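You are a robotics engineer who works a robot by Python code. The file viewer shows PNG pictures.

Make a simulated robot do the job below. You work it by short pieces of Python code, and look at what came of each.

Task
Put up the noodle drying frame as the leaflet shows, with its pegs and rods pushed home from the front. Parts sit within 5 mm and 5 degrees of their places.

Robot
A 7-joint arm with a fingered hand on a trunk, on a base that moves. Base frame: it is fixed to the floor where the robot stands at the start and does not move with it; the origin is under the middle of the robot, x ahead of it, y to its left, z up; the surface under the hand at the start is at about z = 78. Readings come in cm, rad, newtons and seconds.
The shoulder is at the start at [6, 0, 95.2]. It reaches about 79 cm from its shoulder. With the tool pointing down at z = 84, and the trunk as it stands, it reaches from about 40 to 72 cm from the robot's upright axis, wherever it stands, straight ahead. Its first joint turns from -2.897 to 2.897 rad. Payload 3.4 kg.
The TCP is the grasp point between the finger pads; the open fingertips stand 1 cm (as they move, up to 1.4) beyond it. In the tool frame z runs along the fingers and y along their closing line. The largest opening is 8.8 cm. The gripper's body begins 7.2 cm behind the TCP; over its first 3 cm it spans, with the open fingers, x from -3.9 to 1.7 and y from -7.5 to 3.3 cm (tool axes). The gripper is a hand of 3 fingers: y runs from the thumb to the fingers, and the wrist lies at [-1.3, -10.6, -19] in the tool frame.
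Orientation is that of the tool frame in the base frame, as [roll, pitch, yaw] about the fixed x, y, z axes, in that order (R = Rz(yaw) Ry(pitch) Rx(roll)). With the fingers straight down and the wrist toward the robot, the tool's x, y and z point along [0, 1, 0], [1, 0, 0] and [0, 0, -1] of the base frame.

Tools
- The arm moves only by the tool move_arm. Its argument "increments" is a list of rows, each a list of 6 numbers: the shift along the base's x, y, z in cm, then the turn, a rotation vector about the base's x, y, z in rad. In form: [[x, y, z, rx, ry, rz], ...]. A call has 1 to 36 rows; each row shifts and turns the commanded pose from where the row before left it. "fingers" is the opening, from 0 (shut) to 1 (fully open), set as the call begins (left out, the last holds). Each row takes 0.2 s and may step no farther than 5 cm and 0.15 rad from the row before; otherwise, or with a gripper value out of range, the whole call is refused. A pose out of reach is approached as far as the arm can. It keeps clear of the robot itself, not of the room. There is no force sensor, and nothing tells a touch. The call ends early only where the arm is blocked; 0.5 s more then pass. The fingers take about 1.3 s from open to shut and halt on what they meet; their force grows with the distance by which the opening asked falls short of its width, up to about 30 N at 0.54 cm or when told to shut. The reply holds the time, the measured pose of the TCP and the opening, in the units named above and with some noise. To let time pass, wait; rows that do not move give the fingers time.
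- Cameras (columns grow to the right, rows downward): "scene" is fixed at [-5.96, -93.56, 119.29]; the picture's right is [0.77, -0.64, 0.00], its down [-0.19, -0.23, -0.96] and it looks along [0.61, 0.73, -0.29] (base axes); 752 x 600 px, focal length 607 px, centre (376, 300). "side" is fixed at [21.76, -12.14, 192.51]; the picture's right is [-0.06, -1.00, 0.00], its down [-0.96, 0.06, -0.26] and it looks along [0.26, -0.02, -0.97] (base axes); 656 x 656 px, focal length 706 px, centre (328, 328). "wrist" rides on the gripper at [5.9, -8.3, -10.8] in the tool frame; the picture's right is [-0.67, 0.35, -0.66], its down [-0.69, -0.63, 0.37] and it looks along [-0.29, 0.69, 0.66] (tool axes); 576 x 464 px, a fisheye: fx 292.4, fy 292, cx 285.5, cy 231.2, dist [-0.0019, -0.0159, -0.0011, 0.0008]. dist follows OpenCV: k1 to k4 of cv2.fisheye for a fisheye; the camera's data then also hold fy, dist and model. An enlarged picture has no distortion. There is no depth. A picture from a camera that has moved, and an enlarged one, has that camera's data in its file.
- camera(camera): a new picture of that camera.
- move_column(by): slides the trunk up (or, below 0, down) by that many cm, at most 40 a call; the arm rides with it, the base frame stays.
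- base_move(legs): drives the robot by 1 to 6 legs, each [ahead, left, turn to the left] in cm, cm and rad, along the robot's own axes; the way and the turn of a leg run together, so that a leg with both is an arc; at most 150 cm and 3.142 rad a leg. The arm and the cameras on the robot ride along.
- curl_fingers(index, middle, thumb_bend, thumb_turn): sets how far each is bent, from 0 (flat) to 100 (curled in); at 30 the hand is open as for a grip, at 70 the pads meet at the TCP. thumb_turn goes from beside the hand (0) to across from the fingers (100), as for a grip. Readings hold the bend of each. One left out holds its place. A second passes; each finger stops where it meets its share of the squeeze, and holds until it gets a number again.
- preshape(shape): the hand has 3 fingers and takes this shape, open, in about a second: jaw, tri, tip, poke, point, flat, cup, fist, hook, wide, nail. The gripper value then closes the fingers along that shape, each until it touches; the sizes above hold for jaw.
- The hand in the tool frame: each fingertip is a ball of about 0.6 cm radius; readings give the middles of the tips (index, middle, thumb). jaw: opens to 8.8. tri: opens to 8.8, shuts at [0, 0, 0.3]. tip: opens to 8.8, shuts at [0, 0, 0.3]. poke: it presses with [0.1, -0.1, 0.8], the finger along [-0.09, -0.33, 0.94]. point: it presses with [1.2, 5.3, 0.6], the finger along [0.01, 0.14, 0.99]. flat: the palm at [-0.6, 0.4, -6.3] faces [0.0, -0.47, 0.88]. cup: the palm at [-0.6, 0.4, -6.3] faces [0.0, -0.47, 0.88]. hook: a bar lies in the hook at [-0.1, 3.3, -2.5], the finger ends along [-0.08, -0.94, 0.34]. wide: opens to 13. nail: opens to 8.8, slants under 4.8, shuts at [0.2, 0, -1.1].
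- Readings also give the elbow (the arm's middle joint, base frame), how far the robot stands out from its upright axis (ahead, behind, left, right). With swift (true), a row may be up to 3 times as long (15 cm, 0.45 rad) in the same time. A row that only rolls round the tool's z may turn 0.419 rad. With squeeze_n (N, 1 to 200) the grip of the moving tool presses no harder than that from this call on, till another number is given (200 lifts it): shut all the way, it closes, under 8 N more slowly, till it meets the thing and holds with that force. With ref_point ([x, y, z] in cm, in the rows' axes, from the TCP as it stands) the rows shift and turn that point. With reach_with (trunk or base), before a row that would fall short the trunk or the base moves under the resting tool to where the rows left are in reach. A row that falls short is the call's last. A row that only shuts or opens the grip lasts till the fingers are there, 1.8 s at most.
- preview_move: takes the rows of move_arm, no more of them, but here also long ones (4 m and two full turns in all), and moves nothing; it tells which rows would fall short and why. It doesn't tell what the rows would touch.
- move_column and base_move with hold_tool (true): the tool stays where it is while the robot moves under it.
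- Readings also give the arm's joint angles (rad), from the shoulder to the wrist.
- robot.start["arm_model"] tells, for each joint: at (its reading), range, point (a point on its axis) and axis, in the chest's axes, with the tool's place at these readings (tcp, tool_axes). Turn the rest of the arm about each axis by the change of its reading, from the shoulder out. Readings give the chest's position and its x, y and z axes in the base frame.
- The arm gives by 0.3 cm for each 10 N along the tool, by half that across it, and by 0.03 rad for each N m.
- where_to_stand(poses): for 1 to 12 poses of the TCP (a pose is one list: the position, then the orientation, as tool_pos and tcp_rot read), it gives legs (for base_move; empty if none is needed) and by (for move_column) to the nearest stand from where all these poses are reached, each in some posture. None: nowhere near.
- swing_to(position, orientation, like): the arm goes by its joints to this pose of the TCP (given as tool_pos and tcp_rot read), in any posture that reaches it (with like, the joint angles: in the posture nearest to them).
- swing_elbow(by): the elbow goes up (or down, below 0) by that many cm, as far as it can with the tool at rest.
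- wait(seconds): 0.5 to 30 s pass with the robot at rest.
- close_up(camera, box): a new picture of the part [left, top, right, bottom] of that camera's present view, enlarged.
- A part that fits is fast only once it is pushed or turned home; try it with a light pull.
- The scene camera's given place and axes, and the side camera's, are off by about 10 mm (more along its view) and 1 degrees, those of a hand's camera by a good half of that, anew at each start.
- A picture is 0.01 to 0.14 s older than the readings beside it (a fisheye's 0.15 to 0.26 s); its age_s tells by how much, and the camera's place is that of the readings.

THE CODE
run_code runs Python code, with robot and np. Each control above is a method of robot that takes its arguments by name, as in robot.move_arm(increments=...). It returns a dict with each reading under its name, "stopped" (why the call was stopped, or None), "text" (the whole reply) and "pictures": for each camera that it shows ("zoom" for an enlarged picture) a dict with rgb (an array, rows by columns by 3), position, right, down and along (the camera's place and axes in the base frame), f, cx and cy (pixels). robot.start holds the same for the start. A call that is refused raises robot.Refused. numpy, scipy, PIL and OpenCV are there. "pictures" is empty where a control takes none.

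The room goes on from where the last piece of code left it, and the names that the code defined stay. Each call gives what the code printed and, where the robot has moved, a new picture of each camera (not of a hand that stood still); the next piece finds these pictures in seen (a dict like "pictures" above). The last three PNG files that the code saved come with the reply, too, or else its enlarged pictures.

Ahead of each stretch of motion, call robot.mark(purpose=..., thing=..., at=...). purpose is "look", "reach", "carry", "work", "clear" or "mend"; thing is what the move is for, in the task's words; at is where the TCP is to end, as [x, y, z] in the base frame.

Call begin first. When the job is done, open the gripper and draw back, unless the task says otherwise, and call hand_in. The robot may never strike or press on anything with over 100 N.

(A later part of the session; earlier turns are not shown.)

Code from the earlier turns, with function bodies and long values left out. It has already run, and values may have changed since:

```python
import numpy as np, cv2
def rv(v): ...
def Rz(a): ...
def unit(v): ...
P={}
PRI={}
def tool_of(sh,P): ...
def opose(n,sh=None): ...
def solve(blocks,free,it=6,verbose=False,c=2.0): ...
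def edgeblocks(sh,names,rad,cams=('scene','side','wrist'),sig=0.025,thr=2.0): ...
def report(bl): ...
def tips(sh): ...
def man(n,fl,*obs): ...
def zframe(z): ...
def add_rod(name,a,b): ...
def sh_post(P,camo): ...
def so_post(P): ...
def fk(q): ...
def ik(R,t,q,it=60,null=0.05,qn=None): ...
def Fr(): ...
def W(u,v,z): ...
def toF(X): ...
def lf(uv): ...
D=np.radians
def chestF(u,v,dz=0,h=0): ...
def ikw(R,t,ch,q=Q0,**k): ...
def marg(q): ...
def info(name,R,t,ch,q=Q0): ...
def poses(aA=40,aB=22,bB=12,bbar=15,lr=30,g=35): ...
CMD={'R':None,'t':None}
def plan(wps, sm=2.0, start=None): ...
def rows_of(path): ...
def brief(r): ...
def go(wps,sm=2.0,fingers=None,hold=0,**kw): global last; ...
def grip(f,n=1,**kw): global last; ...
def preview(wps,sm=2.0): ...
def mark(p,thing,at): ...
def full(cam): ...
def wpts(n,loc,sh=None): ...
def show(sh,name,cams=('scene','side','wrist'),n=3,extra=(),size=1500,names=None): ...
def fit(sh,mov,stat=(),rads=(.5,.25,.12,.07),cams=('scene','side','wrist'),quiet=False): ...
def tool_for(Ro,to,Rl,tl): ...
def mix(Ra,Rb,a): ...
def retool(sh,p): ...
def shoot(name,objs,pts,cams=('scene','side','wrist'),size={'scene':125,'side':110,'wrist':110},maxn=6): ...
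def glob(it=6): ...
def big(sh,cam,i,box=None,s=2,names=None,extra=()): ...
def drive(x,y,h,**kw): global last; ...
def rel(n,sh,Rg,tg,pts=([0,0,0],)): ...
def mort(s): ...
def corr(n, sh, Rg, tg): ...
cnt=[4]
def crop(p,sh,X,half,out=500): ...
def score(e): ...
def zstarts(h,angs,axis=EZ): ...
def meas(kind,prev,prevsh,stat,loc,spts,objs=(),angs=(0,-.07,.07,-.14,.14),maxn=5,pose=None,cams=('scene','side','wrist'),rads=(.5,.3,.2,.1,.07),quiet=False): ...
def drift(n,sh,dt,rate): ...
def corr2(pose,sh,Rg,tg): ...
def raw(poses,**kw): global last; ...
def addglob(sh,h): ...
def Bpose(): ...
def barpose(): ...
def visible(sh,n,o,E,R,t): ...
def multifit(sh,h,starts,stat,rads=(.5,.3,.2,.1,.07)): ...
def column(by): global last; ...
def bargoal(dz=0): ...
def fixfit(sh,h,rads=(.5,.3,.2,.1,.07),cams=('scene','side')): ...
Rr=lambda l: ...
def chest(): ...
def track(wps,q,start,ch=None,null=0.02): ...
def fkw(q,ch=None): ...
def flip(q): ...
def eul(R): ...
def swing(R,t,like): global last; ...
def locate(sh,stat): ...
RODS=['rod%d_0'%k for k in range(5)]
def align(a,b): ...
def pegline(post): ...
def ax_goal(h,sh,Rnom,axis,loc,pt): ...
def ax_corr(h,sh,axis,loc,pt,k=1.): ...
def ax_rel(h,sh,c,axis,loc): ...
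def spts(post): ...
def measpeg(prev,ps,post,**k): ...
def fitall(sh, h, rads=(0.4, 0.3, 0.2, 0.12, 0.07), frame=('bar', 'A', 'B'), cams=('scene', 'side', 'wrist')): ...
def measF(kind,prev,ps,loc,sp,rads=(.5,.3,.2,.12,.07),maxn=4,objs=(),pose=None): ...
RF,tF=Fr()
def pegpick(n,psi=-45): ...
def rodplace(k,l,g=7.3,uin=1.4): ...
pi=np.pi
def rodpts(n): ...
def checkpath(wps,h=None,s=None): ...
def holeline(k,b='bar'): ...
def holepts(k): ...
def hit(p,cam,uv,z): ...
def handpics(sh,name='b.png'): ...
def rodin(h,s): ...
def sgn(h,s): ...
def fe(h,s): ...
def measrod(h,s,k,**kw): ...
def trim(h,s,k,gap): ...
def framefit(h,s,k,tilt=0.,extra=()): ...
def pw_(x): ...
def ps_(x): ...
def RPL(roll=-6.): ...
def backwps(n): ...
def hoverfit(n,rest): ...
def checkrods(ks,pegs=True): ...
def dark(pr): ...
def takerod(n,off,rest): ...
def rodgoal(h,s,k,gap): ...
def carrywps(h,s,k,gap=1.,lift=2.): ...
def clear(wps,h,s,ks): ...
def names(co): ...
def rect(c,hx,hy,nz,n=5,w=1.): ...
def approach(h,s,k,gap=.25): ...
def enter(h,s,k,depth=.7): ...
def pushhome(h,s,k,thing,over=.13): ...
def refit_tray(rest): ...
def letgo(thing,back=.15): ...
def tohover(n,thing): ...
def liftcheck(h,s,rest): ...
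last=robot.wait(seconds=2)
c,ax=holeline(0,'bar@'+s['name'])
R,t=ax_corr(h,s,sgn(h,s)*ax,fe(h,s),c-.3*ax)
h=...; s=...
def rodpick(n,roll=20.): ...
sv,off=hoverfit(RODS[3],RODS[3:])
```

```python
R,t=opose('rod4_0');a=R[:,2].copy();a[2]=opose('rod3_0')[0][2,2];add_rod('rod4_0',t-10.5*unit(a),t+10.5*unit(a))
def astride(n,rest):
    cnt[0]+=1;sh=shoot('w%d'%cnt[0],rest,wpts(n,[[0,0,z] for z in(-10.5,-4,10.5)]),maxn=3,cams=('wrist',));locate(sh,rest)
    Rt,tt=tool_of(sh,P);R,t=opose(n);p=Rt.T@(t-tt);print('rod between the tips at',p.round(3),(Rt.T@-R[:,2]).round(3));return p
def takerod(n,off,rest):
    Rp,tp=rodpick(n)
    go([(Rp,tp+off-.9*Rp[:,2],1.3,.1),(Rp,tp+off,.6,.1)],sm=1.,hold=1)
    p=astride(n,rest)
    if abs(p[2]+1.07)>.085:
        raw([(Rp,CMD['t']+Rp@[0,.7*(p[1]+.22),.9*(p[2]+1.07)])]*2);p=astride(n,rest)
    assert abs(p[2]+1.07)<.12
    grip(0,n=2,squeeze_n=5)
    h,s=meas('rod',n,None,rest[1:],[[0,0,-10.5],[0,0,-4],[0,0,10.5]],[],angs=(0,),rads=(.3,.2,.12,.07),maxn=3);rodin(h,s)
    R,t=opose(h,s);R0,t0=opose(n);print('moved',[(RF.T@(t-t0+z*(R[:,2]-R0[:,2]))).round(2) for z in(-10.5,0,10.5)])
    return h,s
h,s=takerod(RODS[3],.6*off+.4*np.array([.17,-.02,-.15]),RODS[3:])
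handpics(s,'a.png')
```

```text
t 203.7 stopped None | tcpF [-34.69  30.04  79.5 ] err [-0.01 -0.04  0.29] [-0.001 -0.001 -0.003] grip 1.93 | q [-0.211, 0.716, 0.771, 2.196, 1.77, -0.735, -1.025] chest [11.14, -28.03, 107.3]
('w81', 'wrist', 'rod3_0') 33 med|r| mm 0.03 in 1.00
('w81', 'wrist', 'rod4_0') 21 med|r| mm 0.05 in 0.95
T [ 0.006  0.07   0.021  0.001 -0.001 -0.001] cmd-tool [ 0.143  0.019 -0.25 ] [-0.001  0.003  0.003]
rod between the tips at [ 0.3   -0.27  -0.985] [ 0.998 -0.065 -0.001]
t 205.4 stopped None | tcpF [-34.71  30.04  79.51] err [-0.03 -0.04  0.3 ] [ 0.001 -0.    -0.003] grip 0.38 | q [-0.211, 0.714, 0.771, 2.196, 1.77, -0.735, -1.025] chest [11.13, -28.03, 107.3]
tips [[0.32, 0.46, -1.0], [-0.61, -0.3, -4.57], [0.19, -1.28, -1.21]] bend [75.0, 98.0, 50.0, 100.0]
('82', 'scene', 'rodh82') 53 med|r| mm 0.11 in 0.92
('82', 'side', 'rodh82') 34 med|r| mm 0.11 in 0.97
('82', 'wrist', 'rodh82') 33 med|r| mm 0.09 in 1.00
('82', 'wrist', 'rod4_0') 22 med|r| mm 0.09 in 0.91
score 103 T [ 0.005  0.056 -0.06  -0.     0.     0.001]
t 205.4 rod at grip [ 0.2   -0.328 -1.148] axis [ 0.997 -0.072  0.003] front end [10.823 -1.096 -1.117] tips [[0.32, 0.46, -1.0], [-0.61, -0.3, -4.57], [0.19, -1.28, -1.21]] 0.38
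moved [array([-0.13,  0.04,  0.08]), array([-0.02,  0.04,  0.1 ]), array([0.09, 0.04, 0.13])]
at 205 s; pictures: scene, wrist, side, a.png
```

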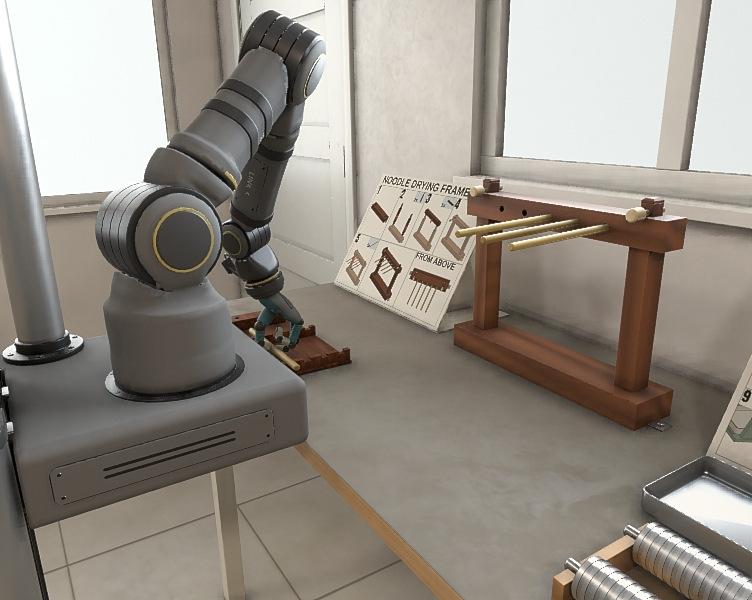

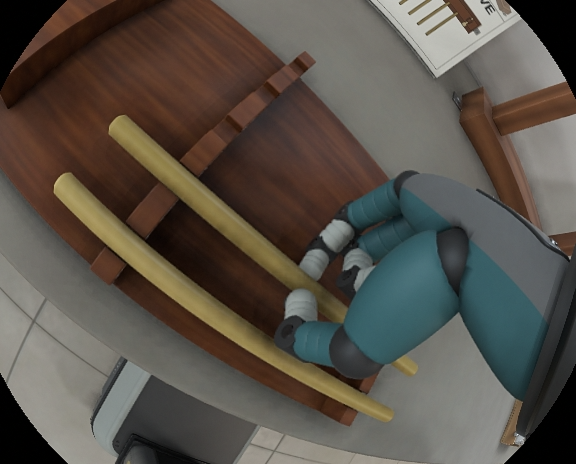

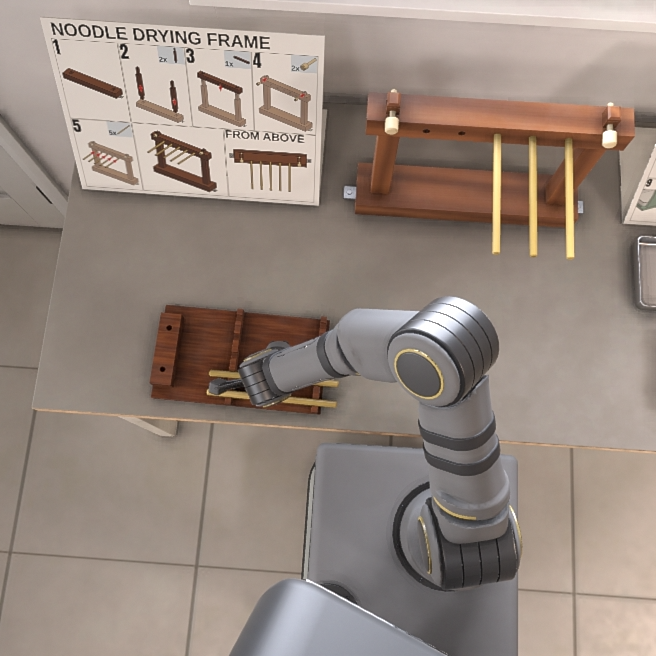

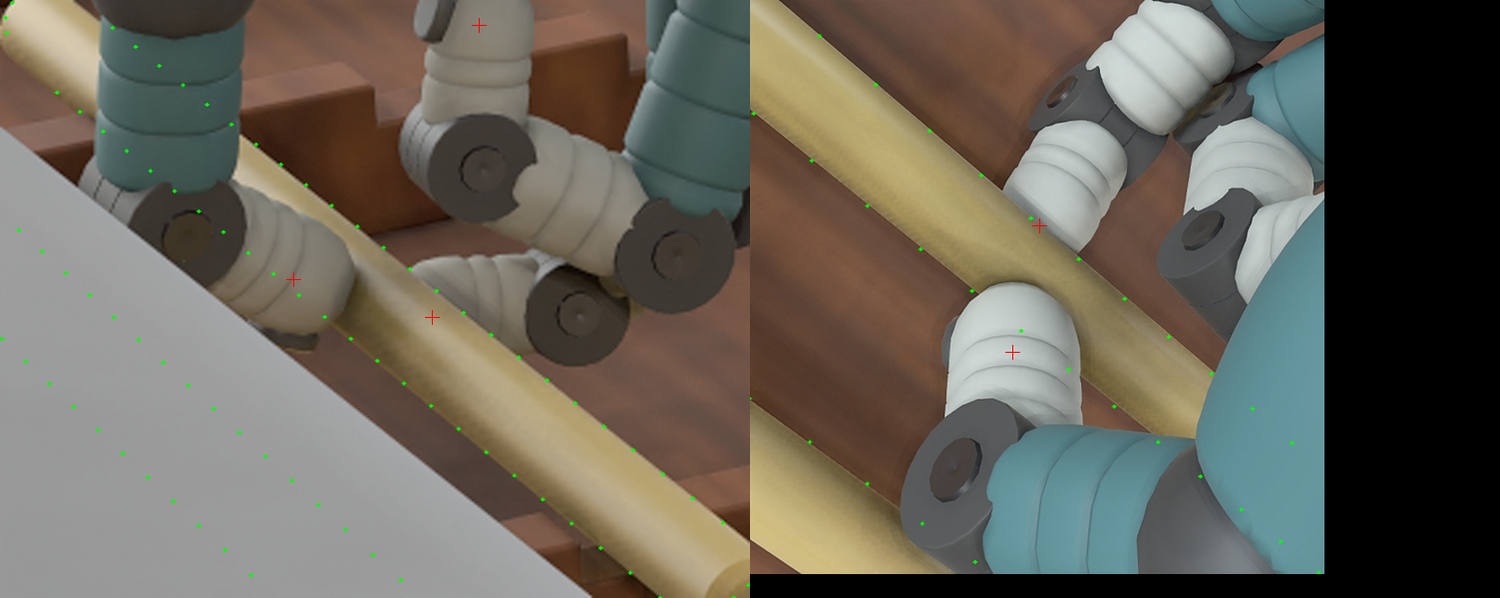

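```python
mark('carry','fourth rod',W(-9.3,5,103))
hb,sb,ok=liftcheck(h,s,RODS[4:]);handpics(sb,'b.png');print(ok)
if ok:
    wps=carrywps(hb,sb,1);assert checkpath(wps) and clear(wps,hb,sb,[-2,-1,0])
    go(wps,hold=2);assert last['grip_width']>.2
    h,s=measrod(hb,sb,1)
    show(s,'a.png',n=1,extra=tips(s))
```

```text
t 205.4 rod at grip [ 0.2   -0.328 -1.148] axis [ 0.997 -0.072  0.003] front end [10.823 -1.096 -1.117] tips [[0.32, 0.46, -1.0], [-0.61, -0.3, -4.57], [0.19, -1.28, -1.21]] 0.38
t 206.7 stopped None | tcpF [-34.8   29.88  81.47] err [-0.14 -0.19  0.06] [ 0.001 -0.002 -0.003] grip 0.32 | q [-0.162, 0.651, 0.833, 2.208, 1.859, -0.75, -1.1] chest [11.13, -28.04, 107.3]
score 94 T [-0.031  0.079  0.009 -0.    -0.     0.001]
in-hand change [ 0.006 -0.005  0.051] [-0.047  0.005 -0.023]
t 206.7 rod at grip [ 0.2   -0.329 -1.097] axis [ 0.995 -0.095  0.002] front end [10.809 -1.341 -1.073] tips [[0.32, 0.46, -1.0], [-0.69, -0.23, -4.82], [0.17, -1.35, -1.12]] 0.32
True
ik err 0.0 dq 0.08 marg 0.33 22 [ 0.18  0.53  0.66  1.51  2.2  -1.68 -0.87]
d [32. 32. 32. 32. 32. 33. 33. 34. 34. 35. 36. 37. 38. 38. 39. 40. 42. 43. 45. 46. 46. 46.]
least axis distance to set rods 4.88 foremost u -3.18
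t 211.3 stopped None | tcpF [-14.1    4.49 103.1 ] err [-0.03  0.02  0.2 ] [-0.    -0.002 -0.001] grip 0.32 | q [0.12, 0.504, 0.564, 1.508, 2.248, -1.655, -0.895] chest [11.15, -28.07, 107.3]
bar shift L [0.07 0.01 0.  ] R [0.02 0.01 0.  ] rot [-0.     0.    -0.002]
rodh84 in bar frame: origin [-13.871   4.988   2.116] axis [-1.    -0.006  0.005]
score 314 T [ 0.108  0.003 -0.051  0.008  0.004  0.003]
in hand [ 0.331 -0.316 -1.053] [-0.995  0.096 -0.004]
t 211.3 rod at grip [ 0.2   -0.303 -1.054] axis [ 0.995 -0.096  0.004] front end [10.782 -1.329 -1.013] tips [[0.32, 0.46, -1.0], [-0.69, -0.23, -4.82], [0.17, -1.35, -1.12]] 0.32
FRONT END rel hole (u,v,z) [-1.174  0.05   0.036] axis err (v,z) [ 0.006 -0.005]
at 211 s; pictures: scene, wrist, side, b.png, a.png
```

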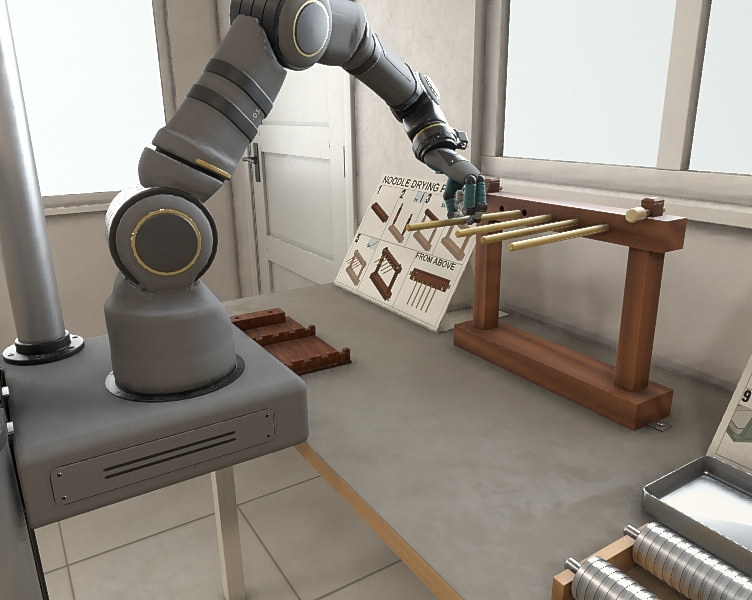

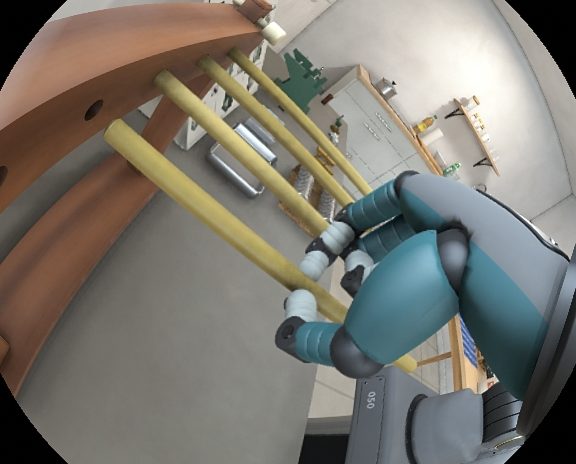

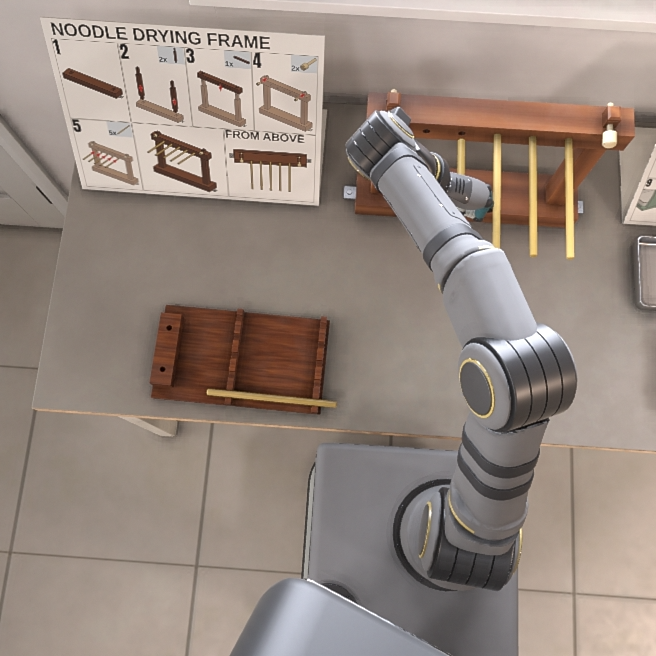

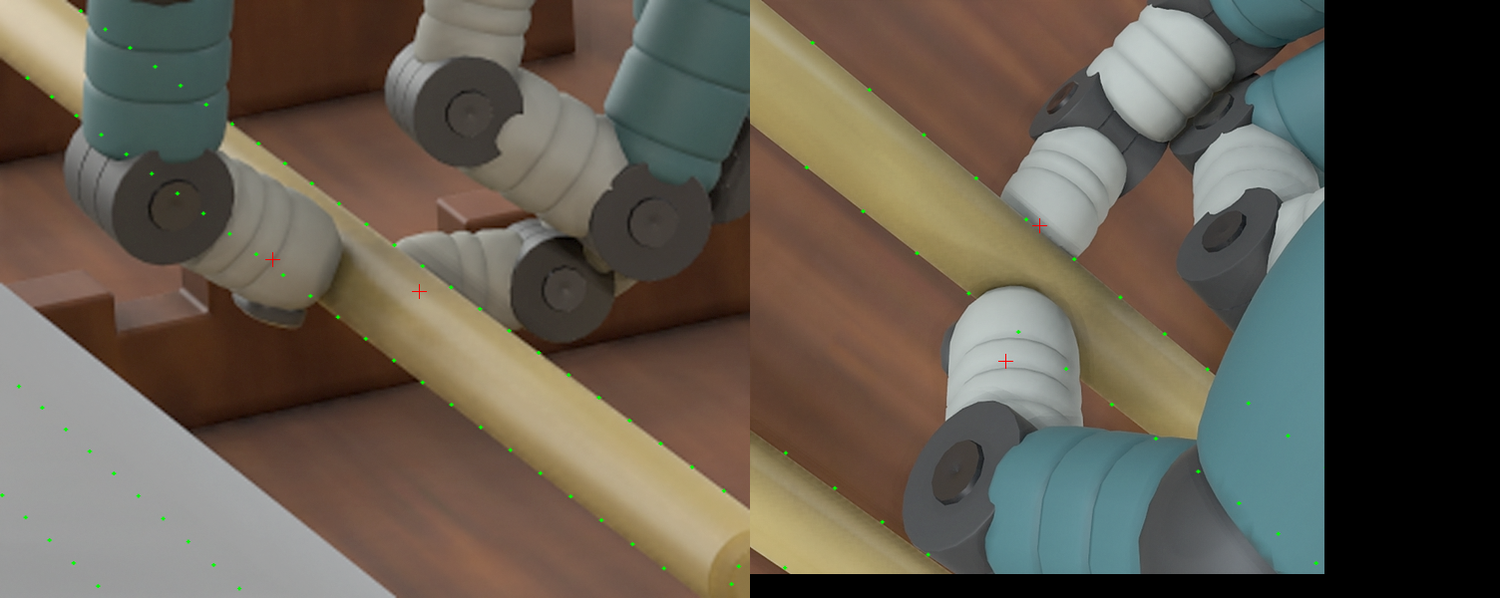

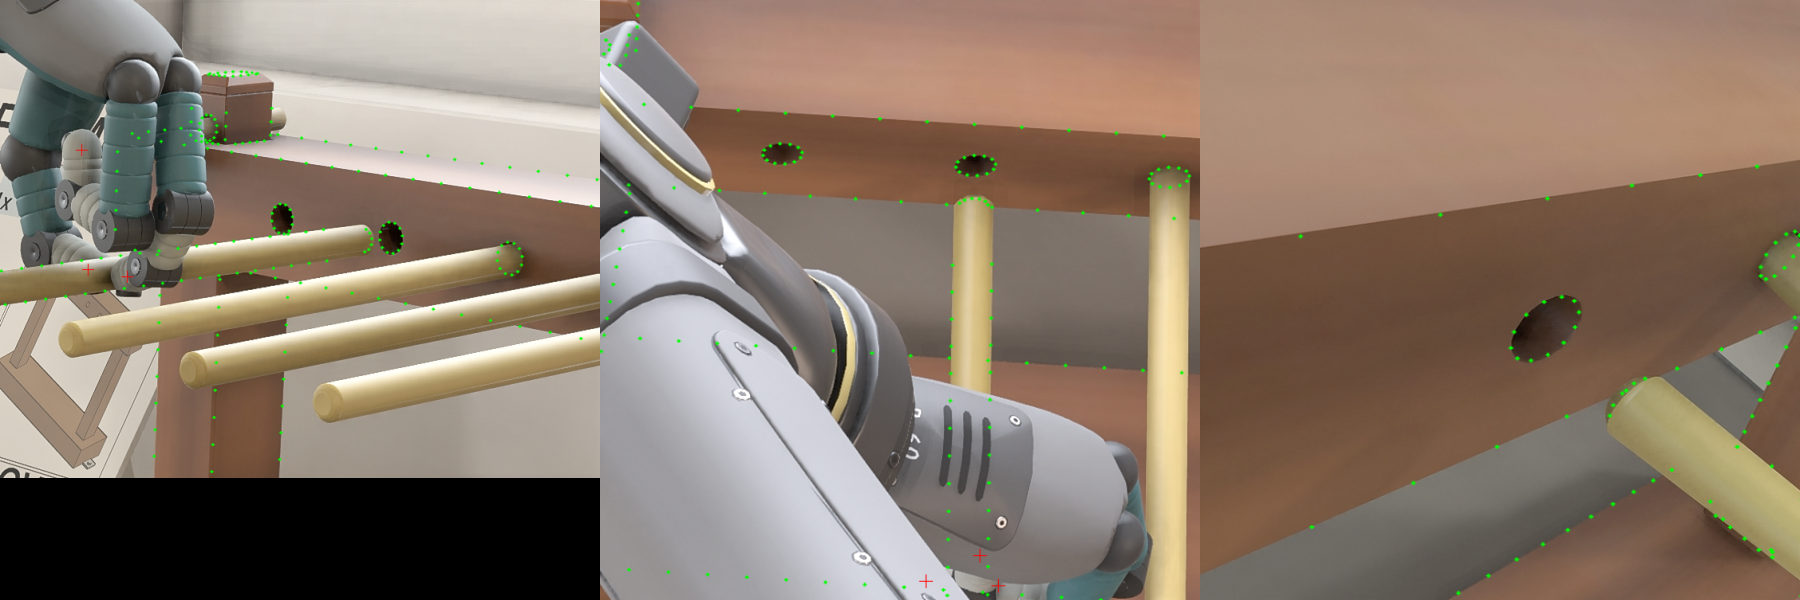

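```python
def insert(h,s,k,thing):
    approach(h,s,k);h,s=measrod(h,s,k)
    if np.abs(s['d'][1:]).max()>.14 or np.abs(s['a'][1:]).max()>.015: return h,s
    enter(h,s,k);h,s=measrod(h,s,k)
    if s['d'][0]>.5 and np.abs(s['d'][1:]).max()<.08:
        pushhome(h,s,k,thing);h,s=framefit(h,s,k,.005)
    return h,s
h,s=insert(h,s,1,'fourth rod')
show(s,'a.png',n=1)
```

```text
t 212.4 stopped None | tcpF [-13.35   4.47 103.05] err [-0.2   0.07  0.18] [-0.    -0.002 -0.001] grip 0.33 | q [0.11, 0.536, 0.557, 1.461, 2.234, -1.665, -0.908] chest [11.16, -28.07, 107.3]
bar shift L [ 0.08  0.02 -0.  ] R [ 0.03  0.02 -0.01] rot [ 0.    -0.    -0.002]
rodh85 in bar frame: origin [-12.971   4.895   2.127] axis [-1.     0.004  0.002]
score 299 T [-0.012  0.061 -0.151 -0.002  0.004 -0.   ]
in hand [ 0.347 -0.326 -1.098] [-0.996  0.091 -0.003]
t 212.4 rod at grip [ 0.2   -0.313 -1.099] axis [ 0.996 -0.091  0.003] front end [10.804 -1.276 -1.063] tips [[0.32, 0.46, -1.0], [-0.69, -0.23, -4.82], [0.17, -1.35, -1.12]] 0.33
FRONT END rel hole (u,v,z) [-0.273 -0.146  0.073] axis err (v,z) [-0.004 -0.002]
at 212 s; pictures: scene, wrist, side, a.png
```

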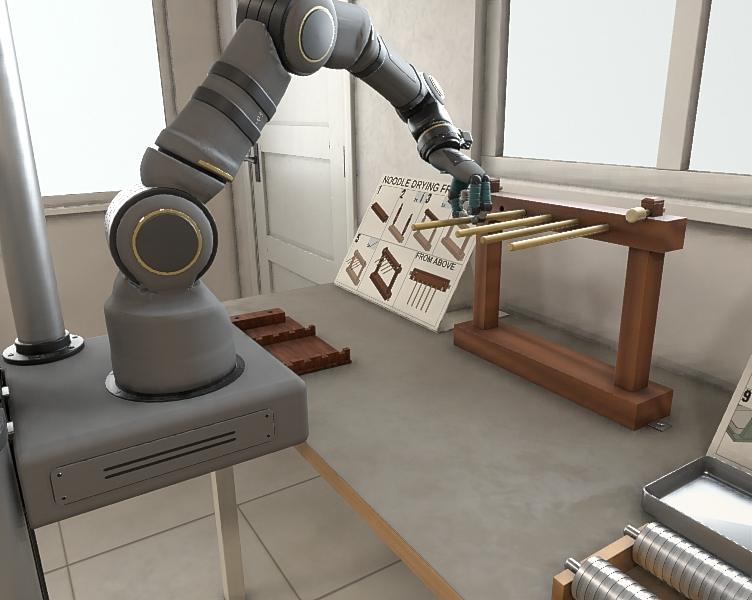

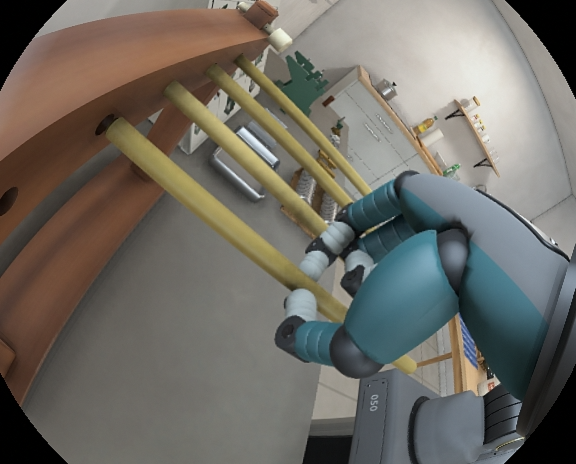

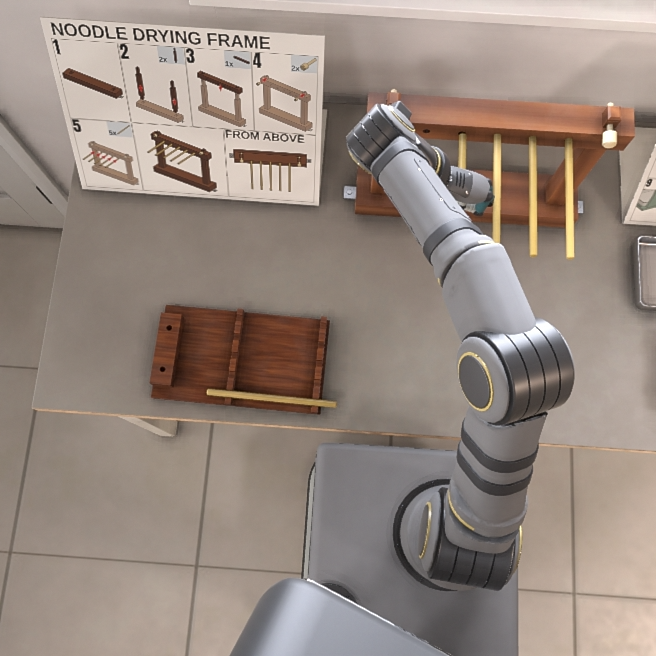

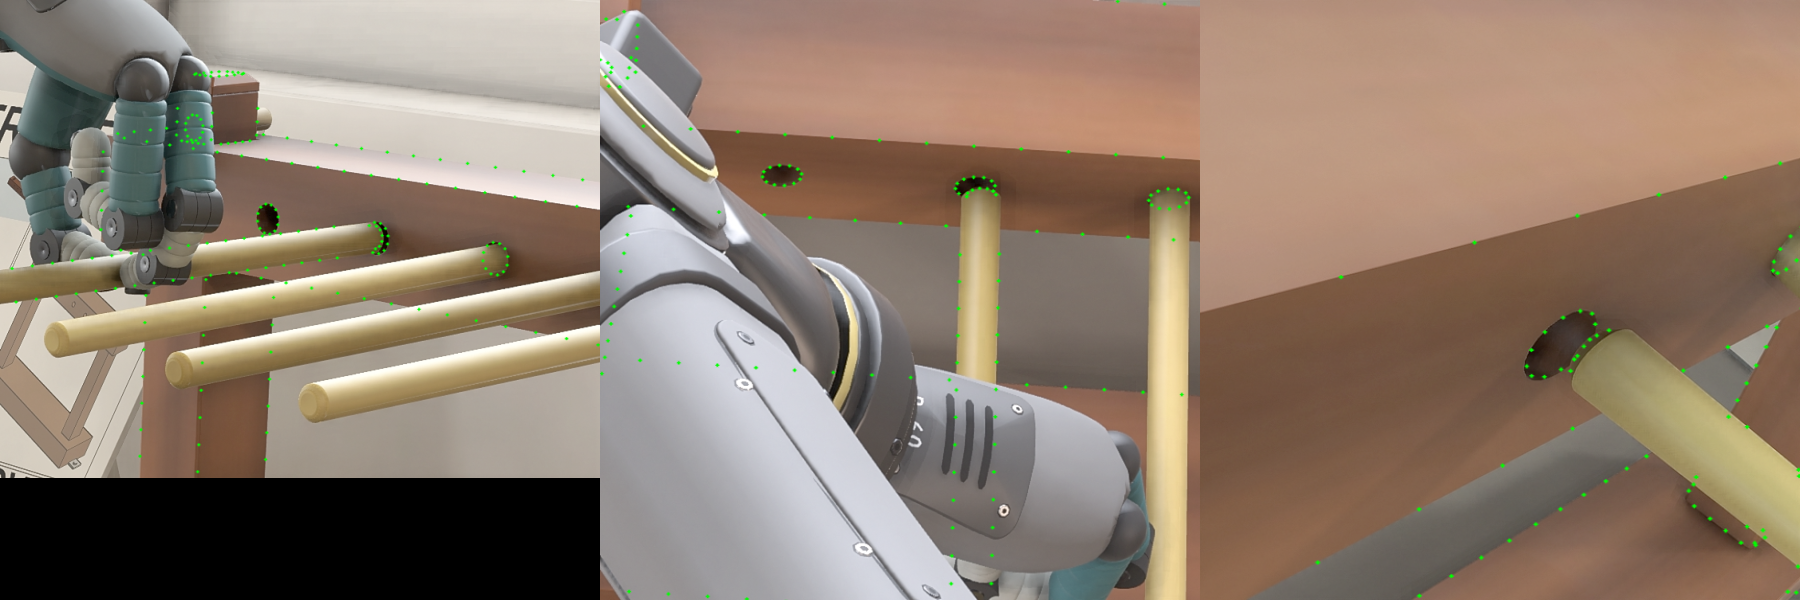

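```python
d=s['d'];R0,t0=CMD['R'],CMD['t'];c,ax=holeline(1)
t1=t0-RF@[0,d[1],d[2]]+.1*ax
raw([(R0,t1)]*2)
h,s=measrod(h,s,1)
if np.hypot(*s['d'][1:])<.11:
    enter(h,s,1);h,s=measrod(h,s,1)
    if s['d'][0]>.5 and np.abs(s['d'][1:]).max()<.08:
        pushhome(h,s,1,'fourth rod');h,s=framefit(h,s,1,.005)
show(s,'a.png',n=1)
```

```text
t 213.1 stopped None | tcpF [-13.26   4.45 102.99] err [-0.23 -0.09  0.2 ] [-0.    -0.003 -0.   ] grip 0.33 | q [0.106, 0.543, 0.557, 1.454, 2.232, -1.669, -0.906] chest [11.16, -28.07, 107.3]
bar shift L [ 0.08  0.02 -0.  ] R [ 0.03  0.02 -0.01] rot [ 0.     0.    -0.002]
rodh86 in bar frame: origin [-12.849   5.021   2.074] axis [-1.     0.004  0.001]
score 295 T [ 0.149 -0.093 -0.101 -0.001  0.002 -0.001]
in hand [ 0.335 -0.323 -1.098] [-0.996  0.09  -0.003]
t 213.1 rod at grip [ 0.2   -0.311 -1.098] axis [ 0.996 -0.09   0.003] front end [10.792 -1.27  -1.063] tips [[0.32, 0.46, -1.0], [-0.69, -0.23, -4.82], [0.17, -1.35, -1.12]] 0.33
FRONT END rel hole (u,v,z) [-0.151 -0.022  0.034] axis err (v,z) [-0.004 -0.001]
t 214.5 stopped None | tcpF [-12.29   4.51 103.01] err [-0.1  -0.07  0.24] [-0.    -0.002 -0.001] grip 0.33 | q [0.094, 0.576, 0.55, 1.4, 2.218, -1.682, -0.923] chest [11.16, -28.07, 107.3]
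bar shift L [ 0.07  0.01 -0.  ] R [ 0.05  0.01 -0.  ] rot [ 0.     0.    -0.001]
rodh87 in bar frame: origin [-11.851   5.13    2.076] axis [-1.     0.011  0.003]
score 296 T [-0.118  0.056 -0.083 -0.    -0.001 -0.   ]
in hand [ 0.549 -0.368 -1.123] [-0.997  0.083 -0.009]
t 214.5 rod at grip [ 0.2   -0.339 -1.127] axis [ 0.997 -0.083  0.009] front end [11.012 -1.234 -1.024] tips [[0.32, 0.46, -1.0], [-0.69, -0.23, -4.82], [0.17, -1.35, -1.12]] 0.33
FRONT END rel hole (u,v,z) [0.846 0.014 0.013] axis err (v,z) [-0.011 -0.003]
t 216.4 stopped None | tcpF [ -9.5    4.36 103.09] err [-0.02 -0.15  0.32] [-0.    -0.002 -0.   ] grip 0.32 | q [0.058, 0.682, 0.529, 1.236, 2.173, -1.717, -0.976] chest [11.16, -28.07, 107.3]
bar shift L [0.23 0.01 0.  ] R [0.13 0.01 0.01] rot [-0.     0.006 -0.003]
rodh88 in bar frame: origin [-9.332  4.941  1.944] axis [-1.    -0.003 -0.006]
score 558
A tilt [ 0.006 -0.001  1.   ]
B tilt [ 0.002 -0.005  1.   ]
t 216.4 rod at grip [ 0.2   -0.313 -1.095] axis [ 0.995 -0.096  0.001] front end [10.797 -1.331 -1.084] tips [[0.32, 0.46, -1.0], [-0.69, -0.23, -4.82], [0.25, -1.32, -1.11]] 0.32
FRONT END rel hole [ 3.366 -0.029 -0.033] axis err [0.003 0.006]
at 216 s; pictures: scene, wrist, side, a.png
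```

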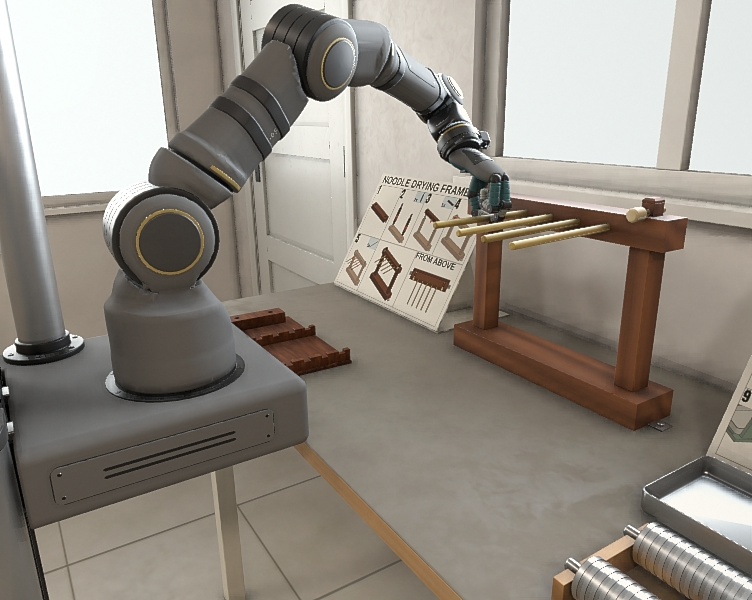

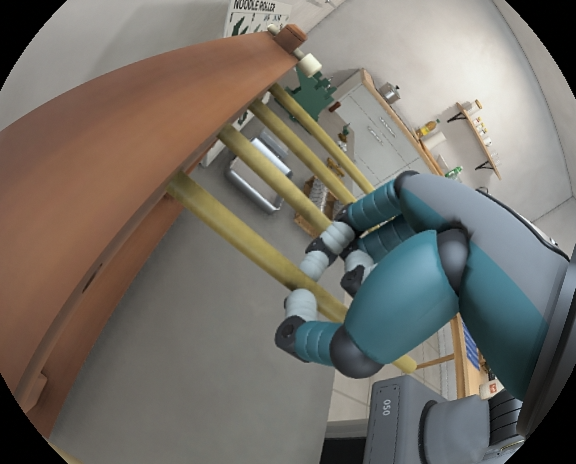

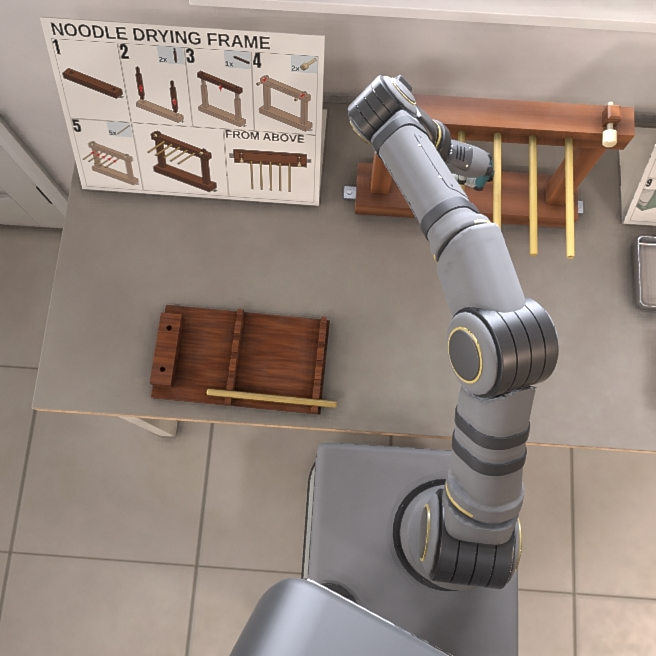

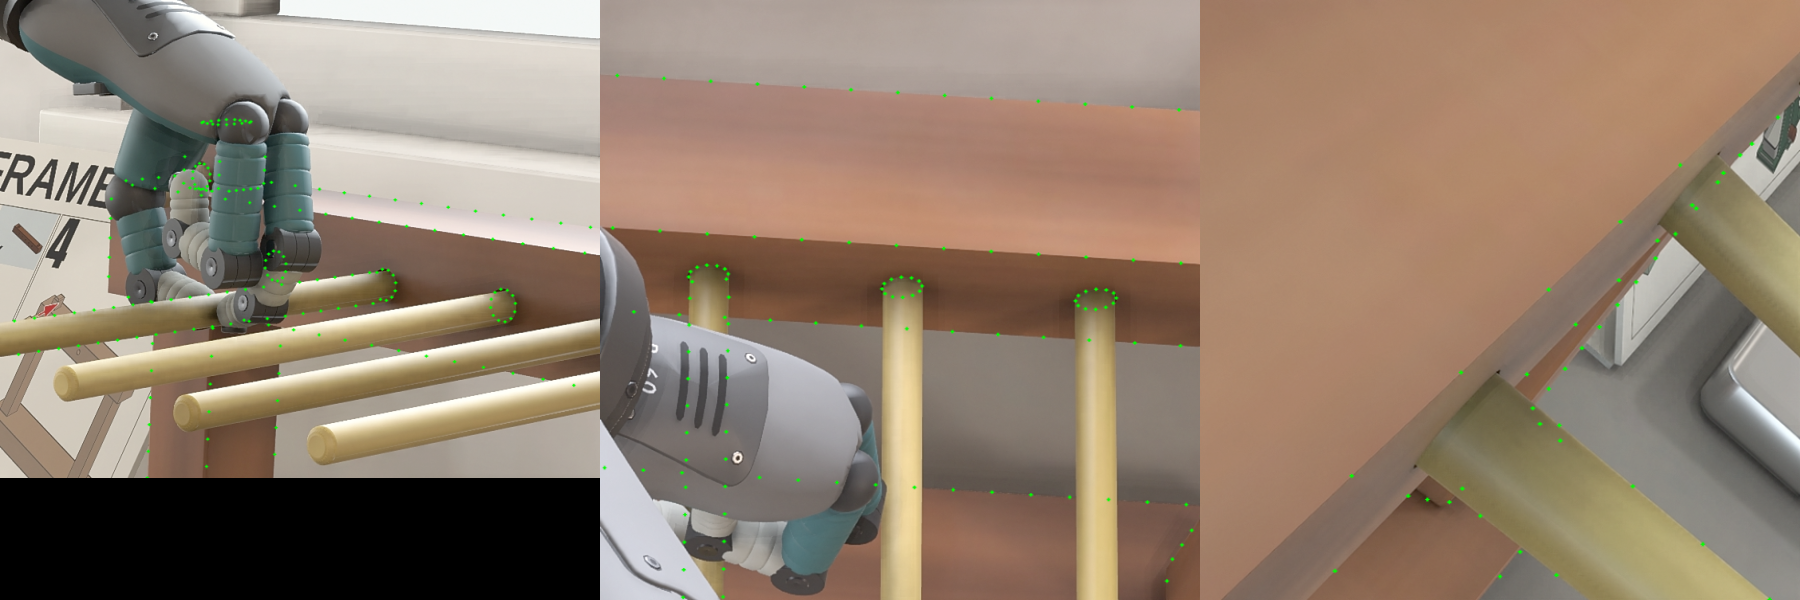

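```python
n='rod4_0';sh=shoot('y89',[n],wpts(n,[[0,0,z] for z in(-10.5,0,10.5)]),maxn=4,cams=('side',))
old=opose(n);PRI[n]=(P[n].copy(),np.array([.3,.3,.002,.0005,.0005]))
R=old[0];iy=int(np.argmax(np.abs(R[2,:2])));pr=PRI[n][1].copy();pr[3+iy]=.03;PRI[n]=(P[n].copy(),pr)
for rad in(.25,.15,.08,.05):
    e=edgeblocks(sh,[n],rad,cams=('side',));solve(e,[n],c=rad/.04)
report(e);R,t=opose(n);print(toF(t).round(2),(RF.T@R[:,2]).round(3),(RF.T@(t-old[1])).round(2))
letgo('fourth rod',0)
tohover(n,'fifth rod')
cnt[0]+=1;sv=shoot('v%d'%cnt[0],[n],wpts(n,[[0,0,z] for z in(-10.5,-4,2,10.5)]),maxn=4);off=locate(sv,[n])
show(sv,'a.png',n=2,extra=tips(sv),cams=('side','wrist'))
sc=checkrods([-2,-1,0,1])
```

```text
('y89', 'side', 'rod4_0') 60 med|r| mm 0.07 in 1.00
[-37.98  30.47  80.47] [-0.029 -1.    -0.003] [-0.06  0.02  0.  ]
t 217.9 stopped None | tcpF [ -9.48   4.33 103.08] err [ 0.   -0.18  0.31] [ 0.001 -0.001  0.001] grip 2.09 | q [0.058, 0.682, 0.529, 1.236, 2.173, -1.717, -0.976] chest [11.17, -28.07, 107.3]
tips [[0.25, 1.59, -1.07], [-0.75, -0.35, -3.99], [0.1, -1.77, -1.13]] bend [71.0, 94.0, 50.0, 100.0]
ik err 0.0 dq 0.14 marg 0.26 19 [-0.18  0.63  0.88  2.26  1.87 -0.77 -1.03]
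d [51. 51. 51. 51. 49. 47. 45. 43. 40. 39. 37. 35. 33. 32. 32. 31. 31. 31. 31.]
t 219.1 stopped None | tcpF [ -9.62   4.36 105.69] err [-0.14 -0.13  0.32] [ 0.001 -0.001  0.001] grip 2.07 | q [0.052, 0.661, 0.532, 1.18, 2.175, -1.768, -1.028] chest [11.17, -28.07, 107.3]
t 223.0 stopped None | tcpF [-37.33  30.16  82.1 ] err [-0.14 -0.06  0.07] [-0.    -0.002  0.001] grip 2.07 | q [-0.246, 0.572, 0.806, 2.264, 1.925, -0.717, -1.061] chest [11.13, -28.03, 107.3]
('v89', 'wrist', 'rod4_0') 43 med|r| mm 0.02 in 1.00
T [-0.081  0.     0.178 -0.001  0.    -0.001] cmd-tool [ 0.197 -0.011 -0.203] [ 0.001  0.    -0.002]
bar shift L [ 0.09  0.01 -0.  ] R [0.01 0.01 0.  ] rot [-0.     0.001 -0.003]
in-2@c90 depth 3.37 centre [ -9.33 -10.07   1.79] axis [1.    0.004 0.025] deg 1.4
in-1@c90 depth 3.36 centre [-9.34 -5.06  1.79] axis [1.    0.009 0.024] deg 1.5
in0@c90 depth 3.38 centre [-9.31 -0.08  1.79] axis [1.    0.006 0.025] deg 1.5
in1@c90 depth 3.38 centre [-9.31  4.89  1.8 ] axis [1.    0.012 0.025] deg 1.6
pegA@c90 head face [ -2.23 -14.88   4.4 ] axis [ 0.999 -0.041  0.025] deg 2.7
pegB@c90 head face [-2.21 15.06  4.4 ] axis [ 1.    -0.006  0.025] deg 1.5
at 223 s; pictures: scene, wrist, side, a.png
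```

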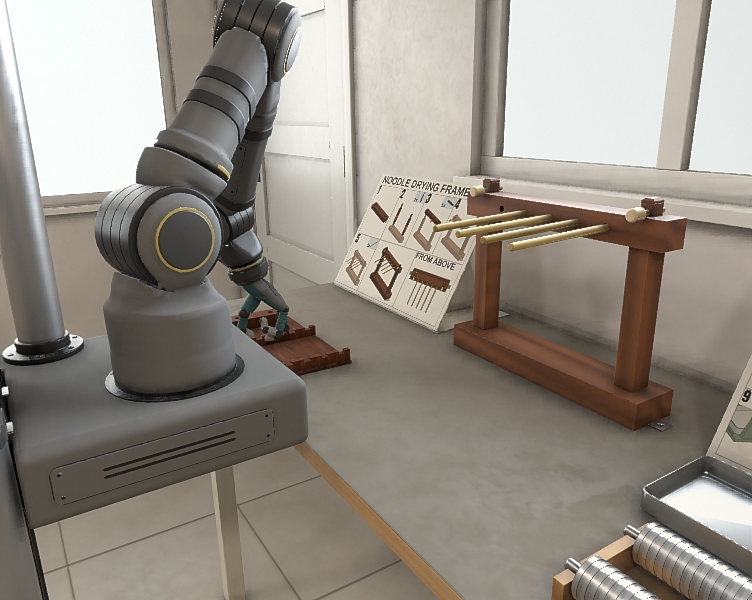

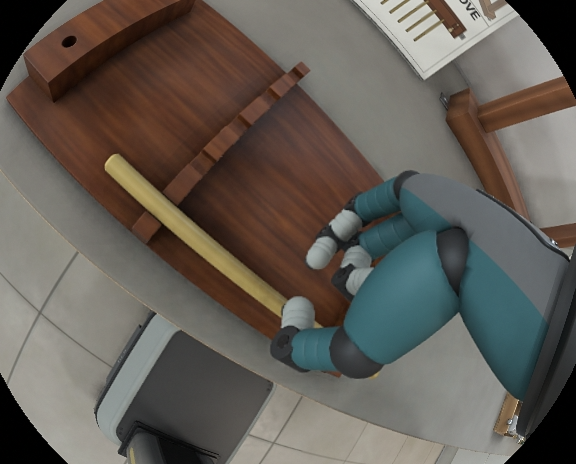

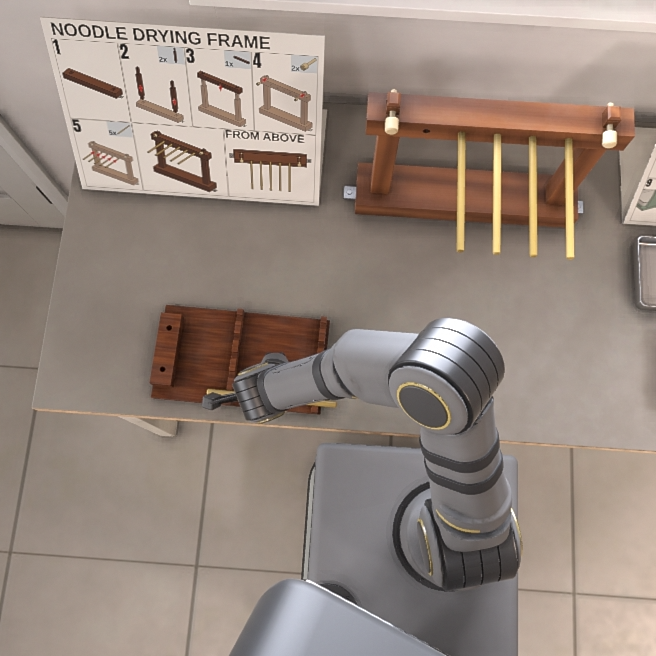

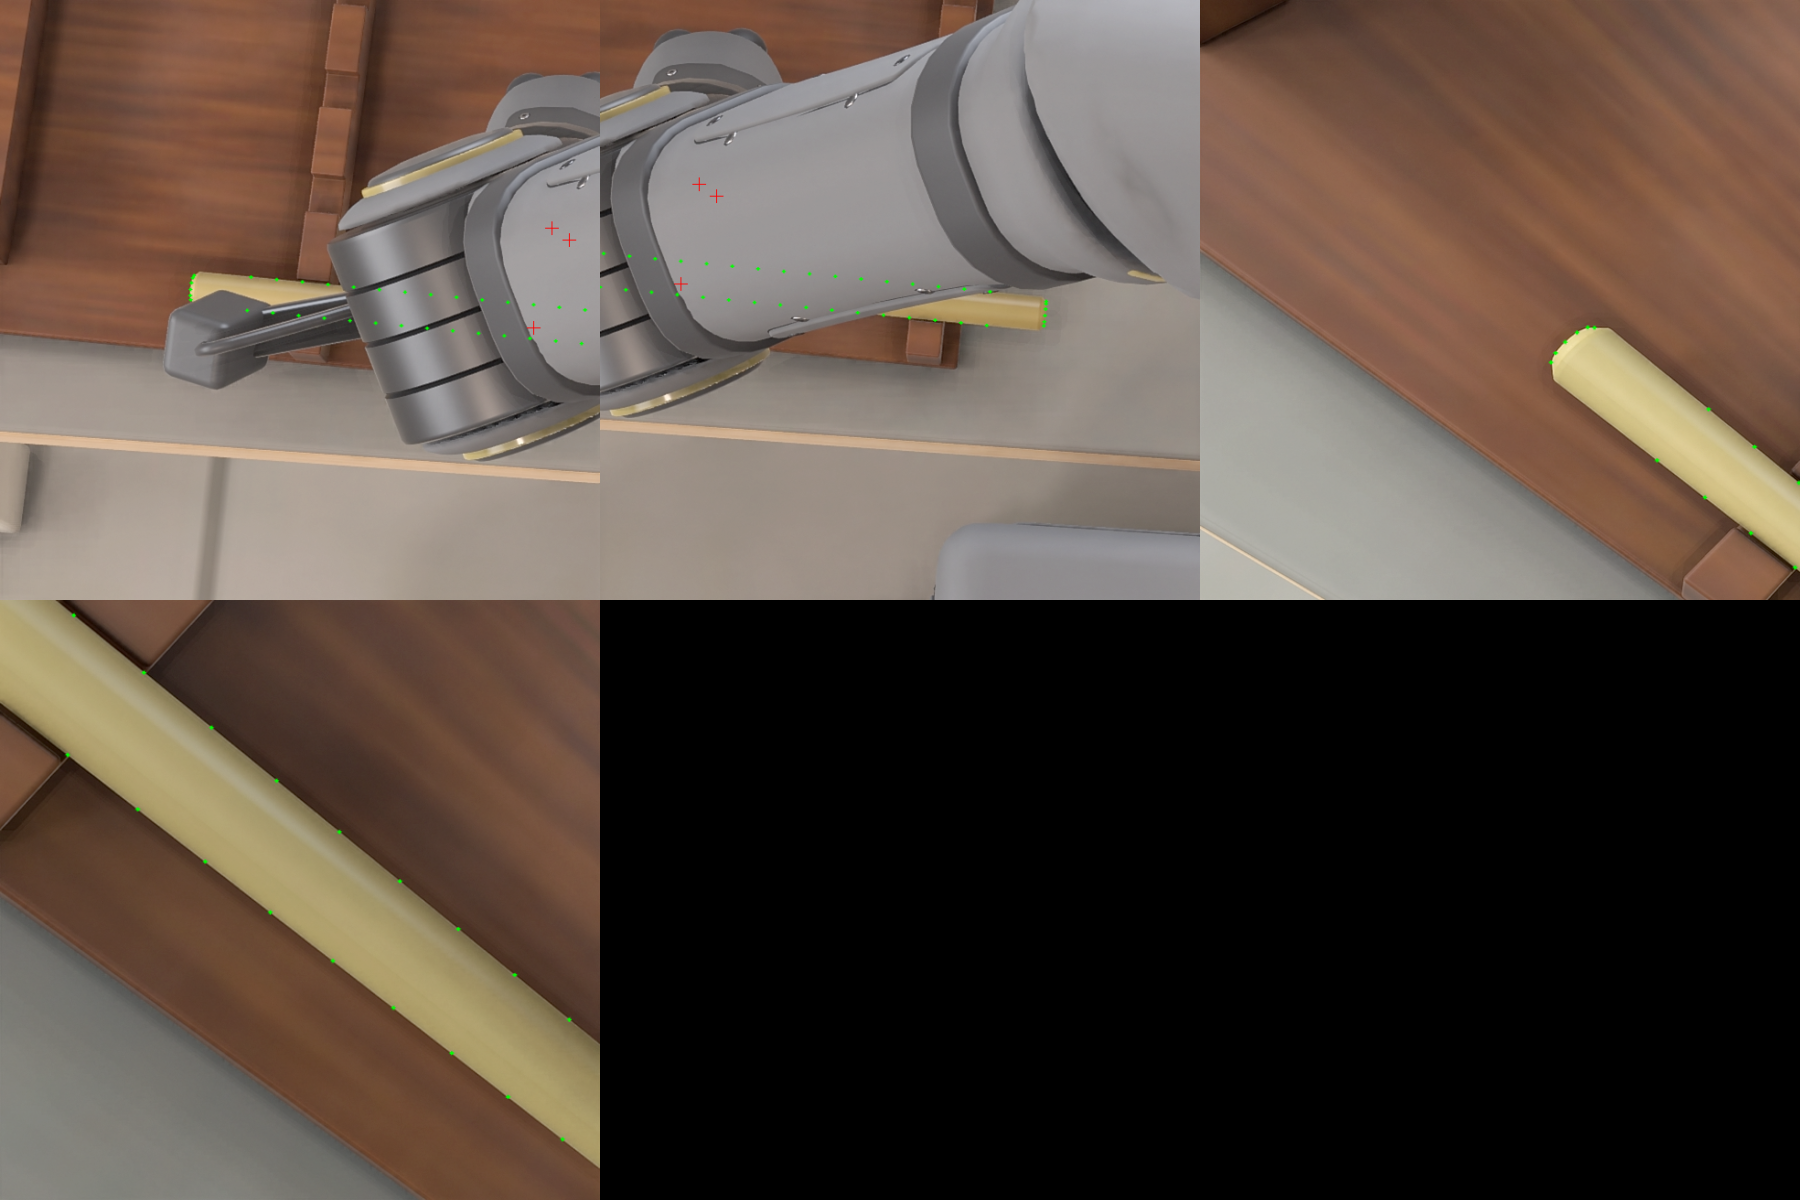

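```python
h,s=takerod(RODS[4],np.array([.17,0,-.19]),RODS[4:])
handpics(s,'a.png')
```

```text
t 224.4 stopped None | tcpF [-38.23  30.38  79.51] err [-0.23  0.12  0.3 ] [ 0.     0.    -0.001] grip 2.07 | q [-0.326, 0.654, 0.731, 2.26, 1.803, -0.702, -0.929] chest [11.13, -28.03, 107.3]
('w91', 'wrist', 'rod4_0') 32 med|r| mm 0.01 in 1.00
T [ 0.065  0.093  0.167  0.    -0.    -0.002] cmd-tool [ 0.118 -0.004 -0.37 ] [ 0.001 -0.002 -0.001]
rod between the tips at [ 0.187 -0.207 -0.883] [ 0.998 -0.062 -0.004]
t 224.9 stopped None | tcpF [-38.08  30.08  79.48] err [-0.07 -0.2   0.44] [-0.003 -0.     0.002] grip 2.07 | q [-0.33, 0.658, 0.728, 2.262, 1.794, -0.7, -0.922] chest [11.13, -28.03, 107.3]
('w92', 'wrist', 'rod4_0') 32 med|r| mm 0.01 in 1.00
T [ 0.093  0.059  0.068  0.001 -0.    -0.001] cmd-tool [ 0.157 -0.004 -0.364] [ 0.002 -0.001 -0.001]
rod between the tips at [ 0.195 -0.181 -1.071] [ 0.998 -0.062 -0.005]
t 226.6 stopped None | tcpF [-38.08  30.08  79.47] err [-0.07 -0.2   0.43] [-0.003 -0.     0.002] grip 0.59 | q [-0.33, 0.658, 0.726, 2.262, 1.794, -0.7, -0.922] chest [11.13, -28.03, 107.3]
tips [[0.26, 0.61, -1.03], [-0.61, -0.26, -4.61], [0.23, -1.21, -1.21]] bend [75.0, 98.0, 50.0, 100.0]
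('93', 'side', 'rodh93') 28 med|r| mm 0.07 in 0.96
('93', 'wrist', 'rodh93') 32 med|r| mm 0.01 in 1.00
score 56 T [ 0.057  0.011  0.002 -0.     0.     0.001]
t 226.6 rod at grip [ 0.2   -0.194 -1.284] axis [ 0.998 -0.062 -0.001] front end [10.754 -0.854 -1.294] tips [[0.26, 0.61, -1.03], [-0.61, -0.26, -4.61], [0.23, -1.21, -1.21]] 0.59
moved [array([0.  , 0.03, 0.08]), array([0.03, 0.03, 0.13]), array([0.06, 0.02, 0.17])]
at 227 s; pictures: scene, wrist, side, a.png
```

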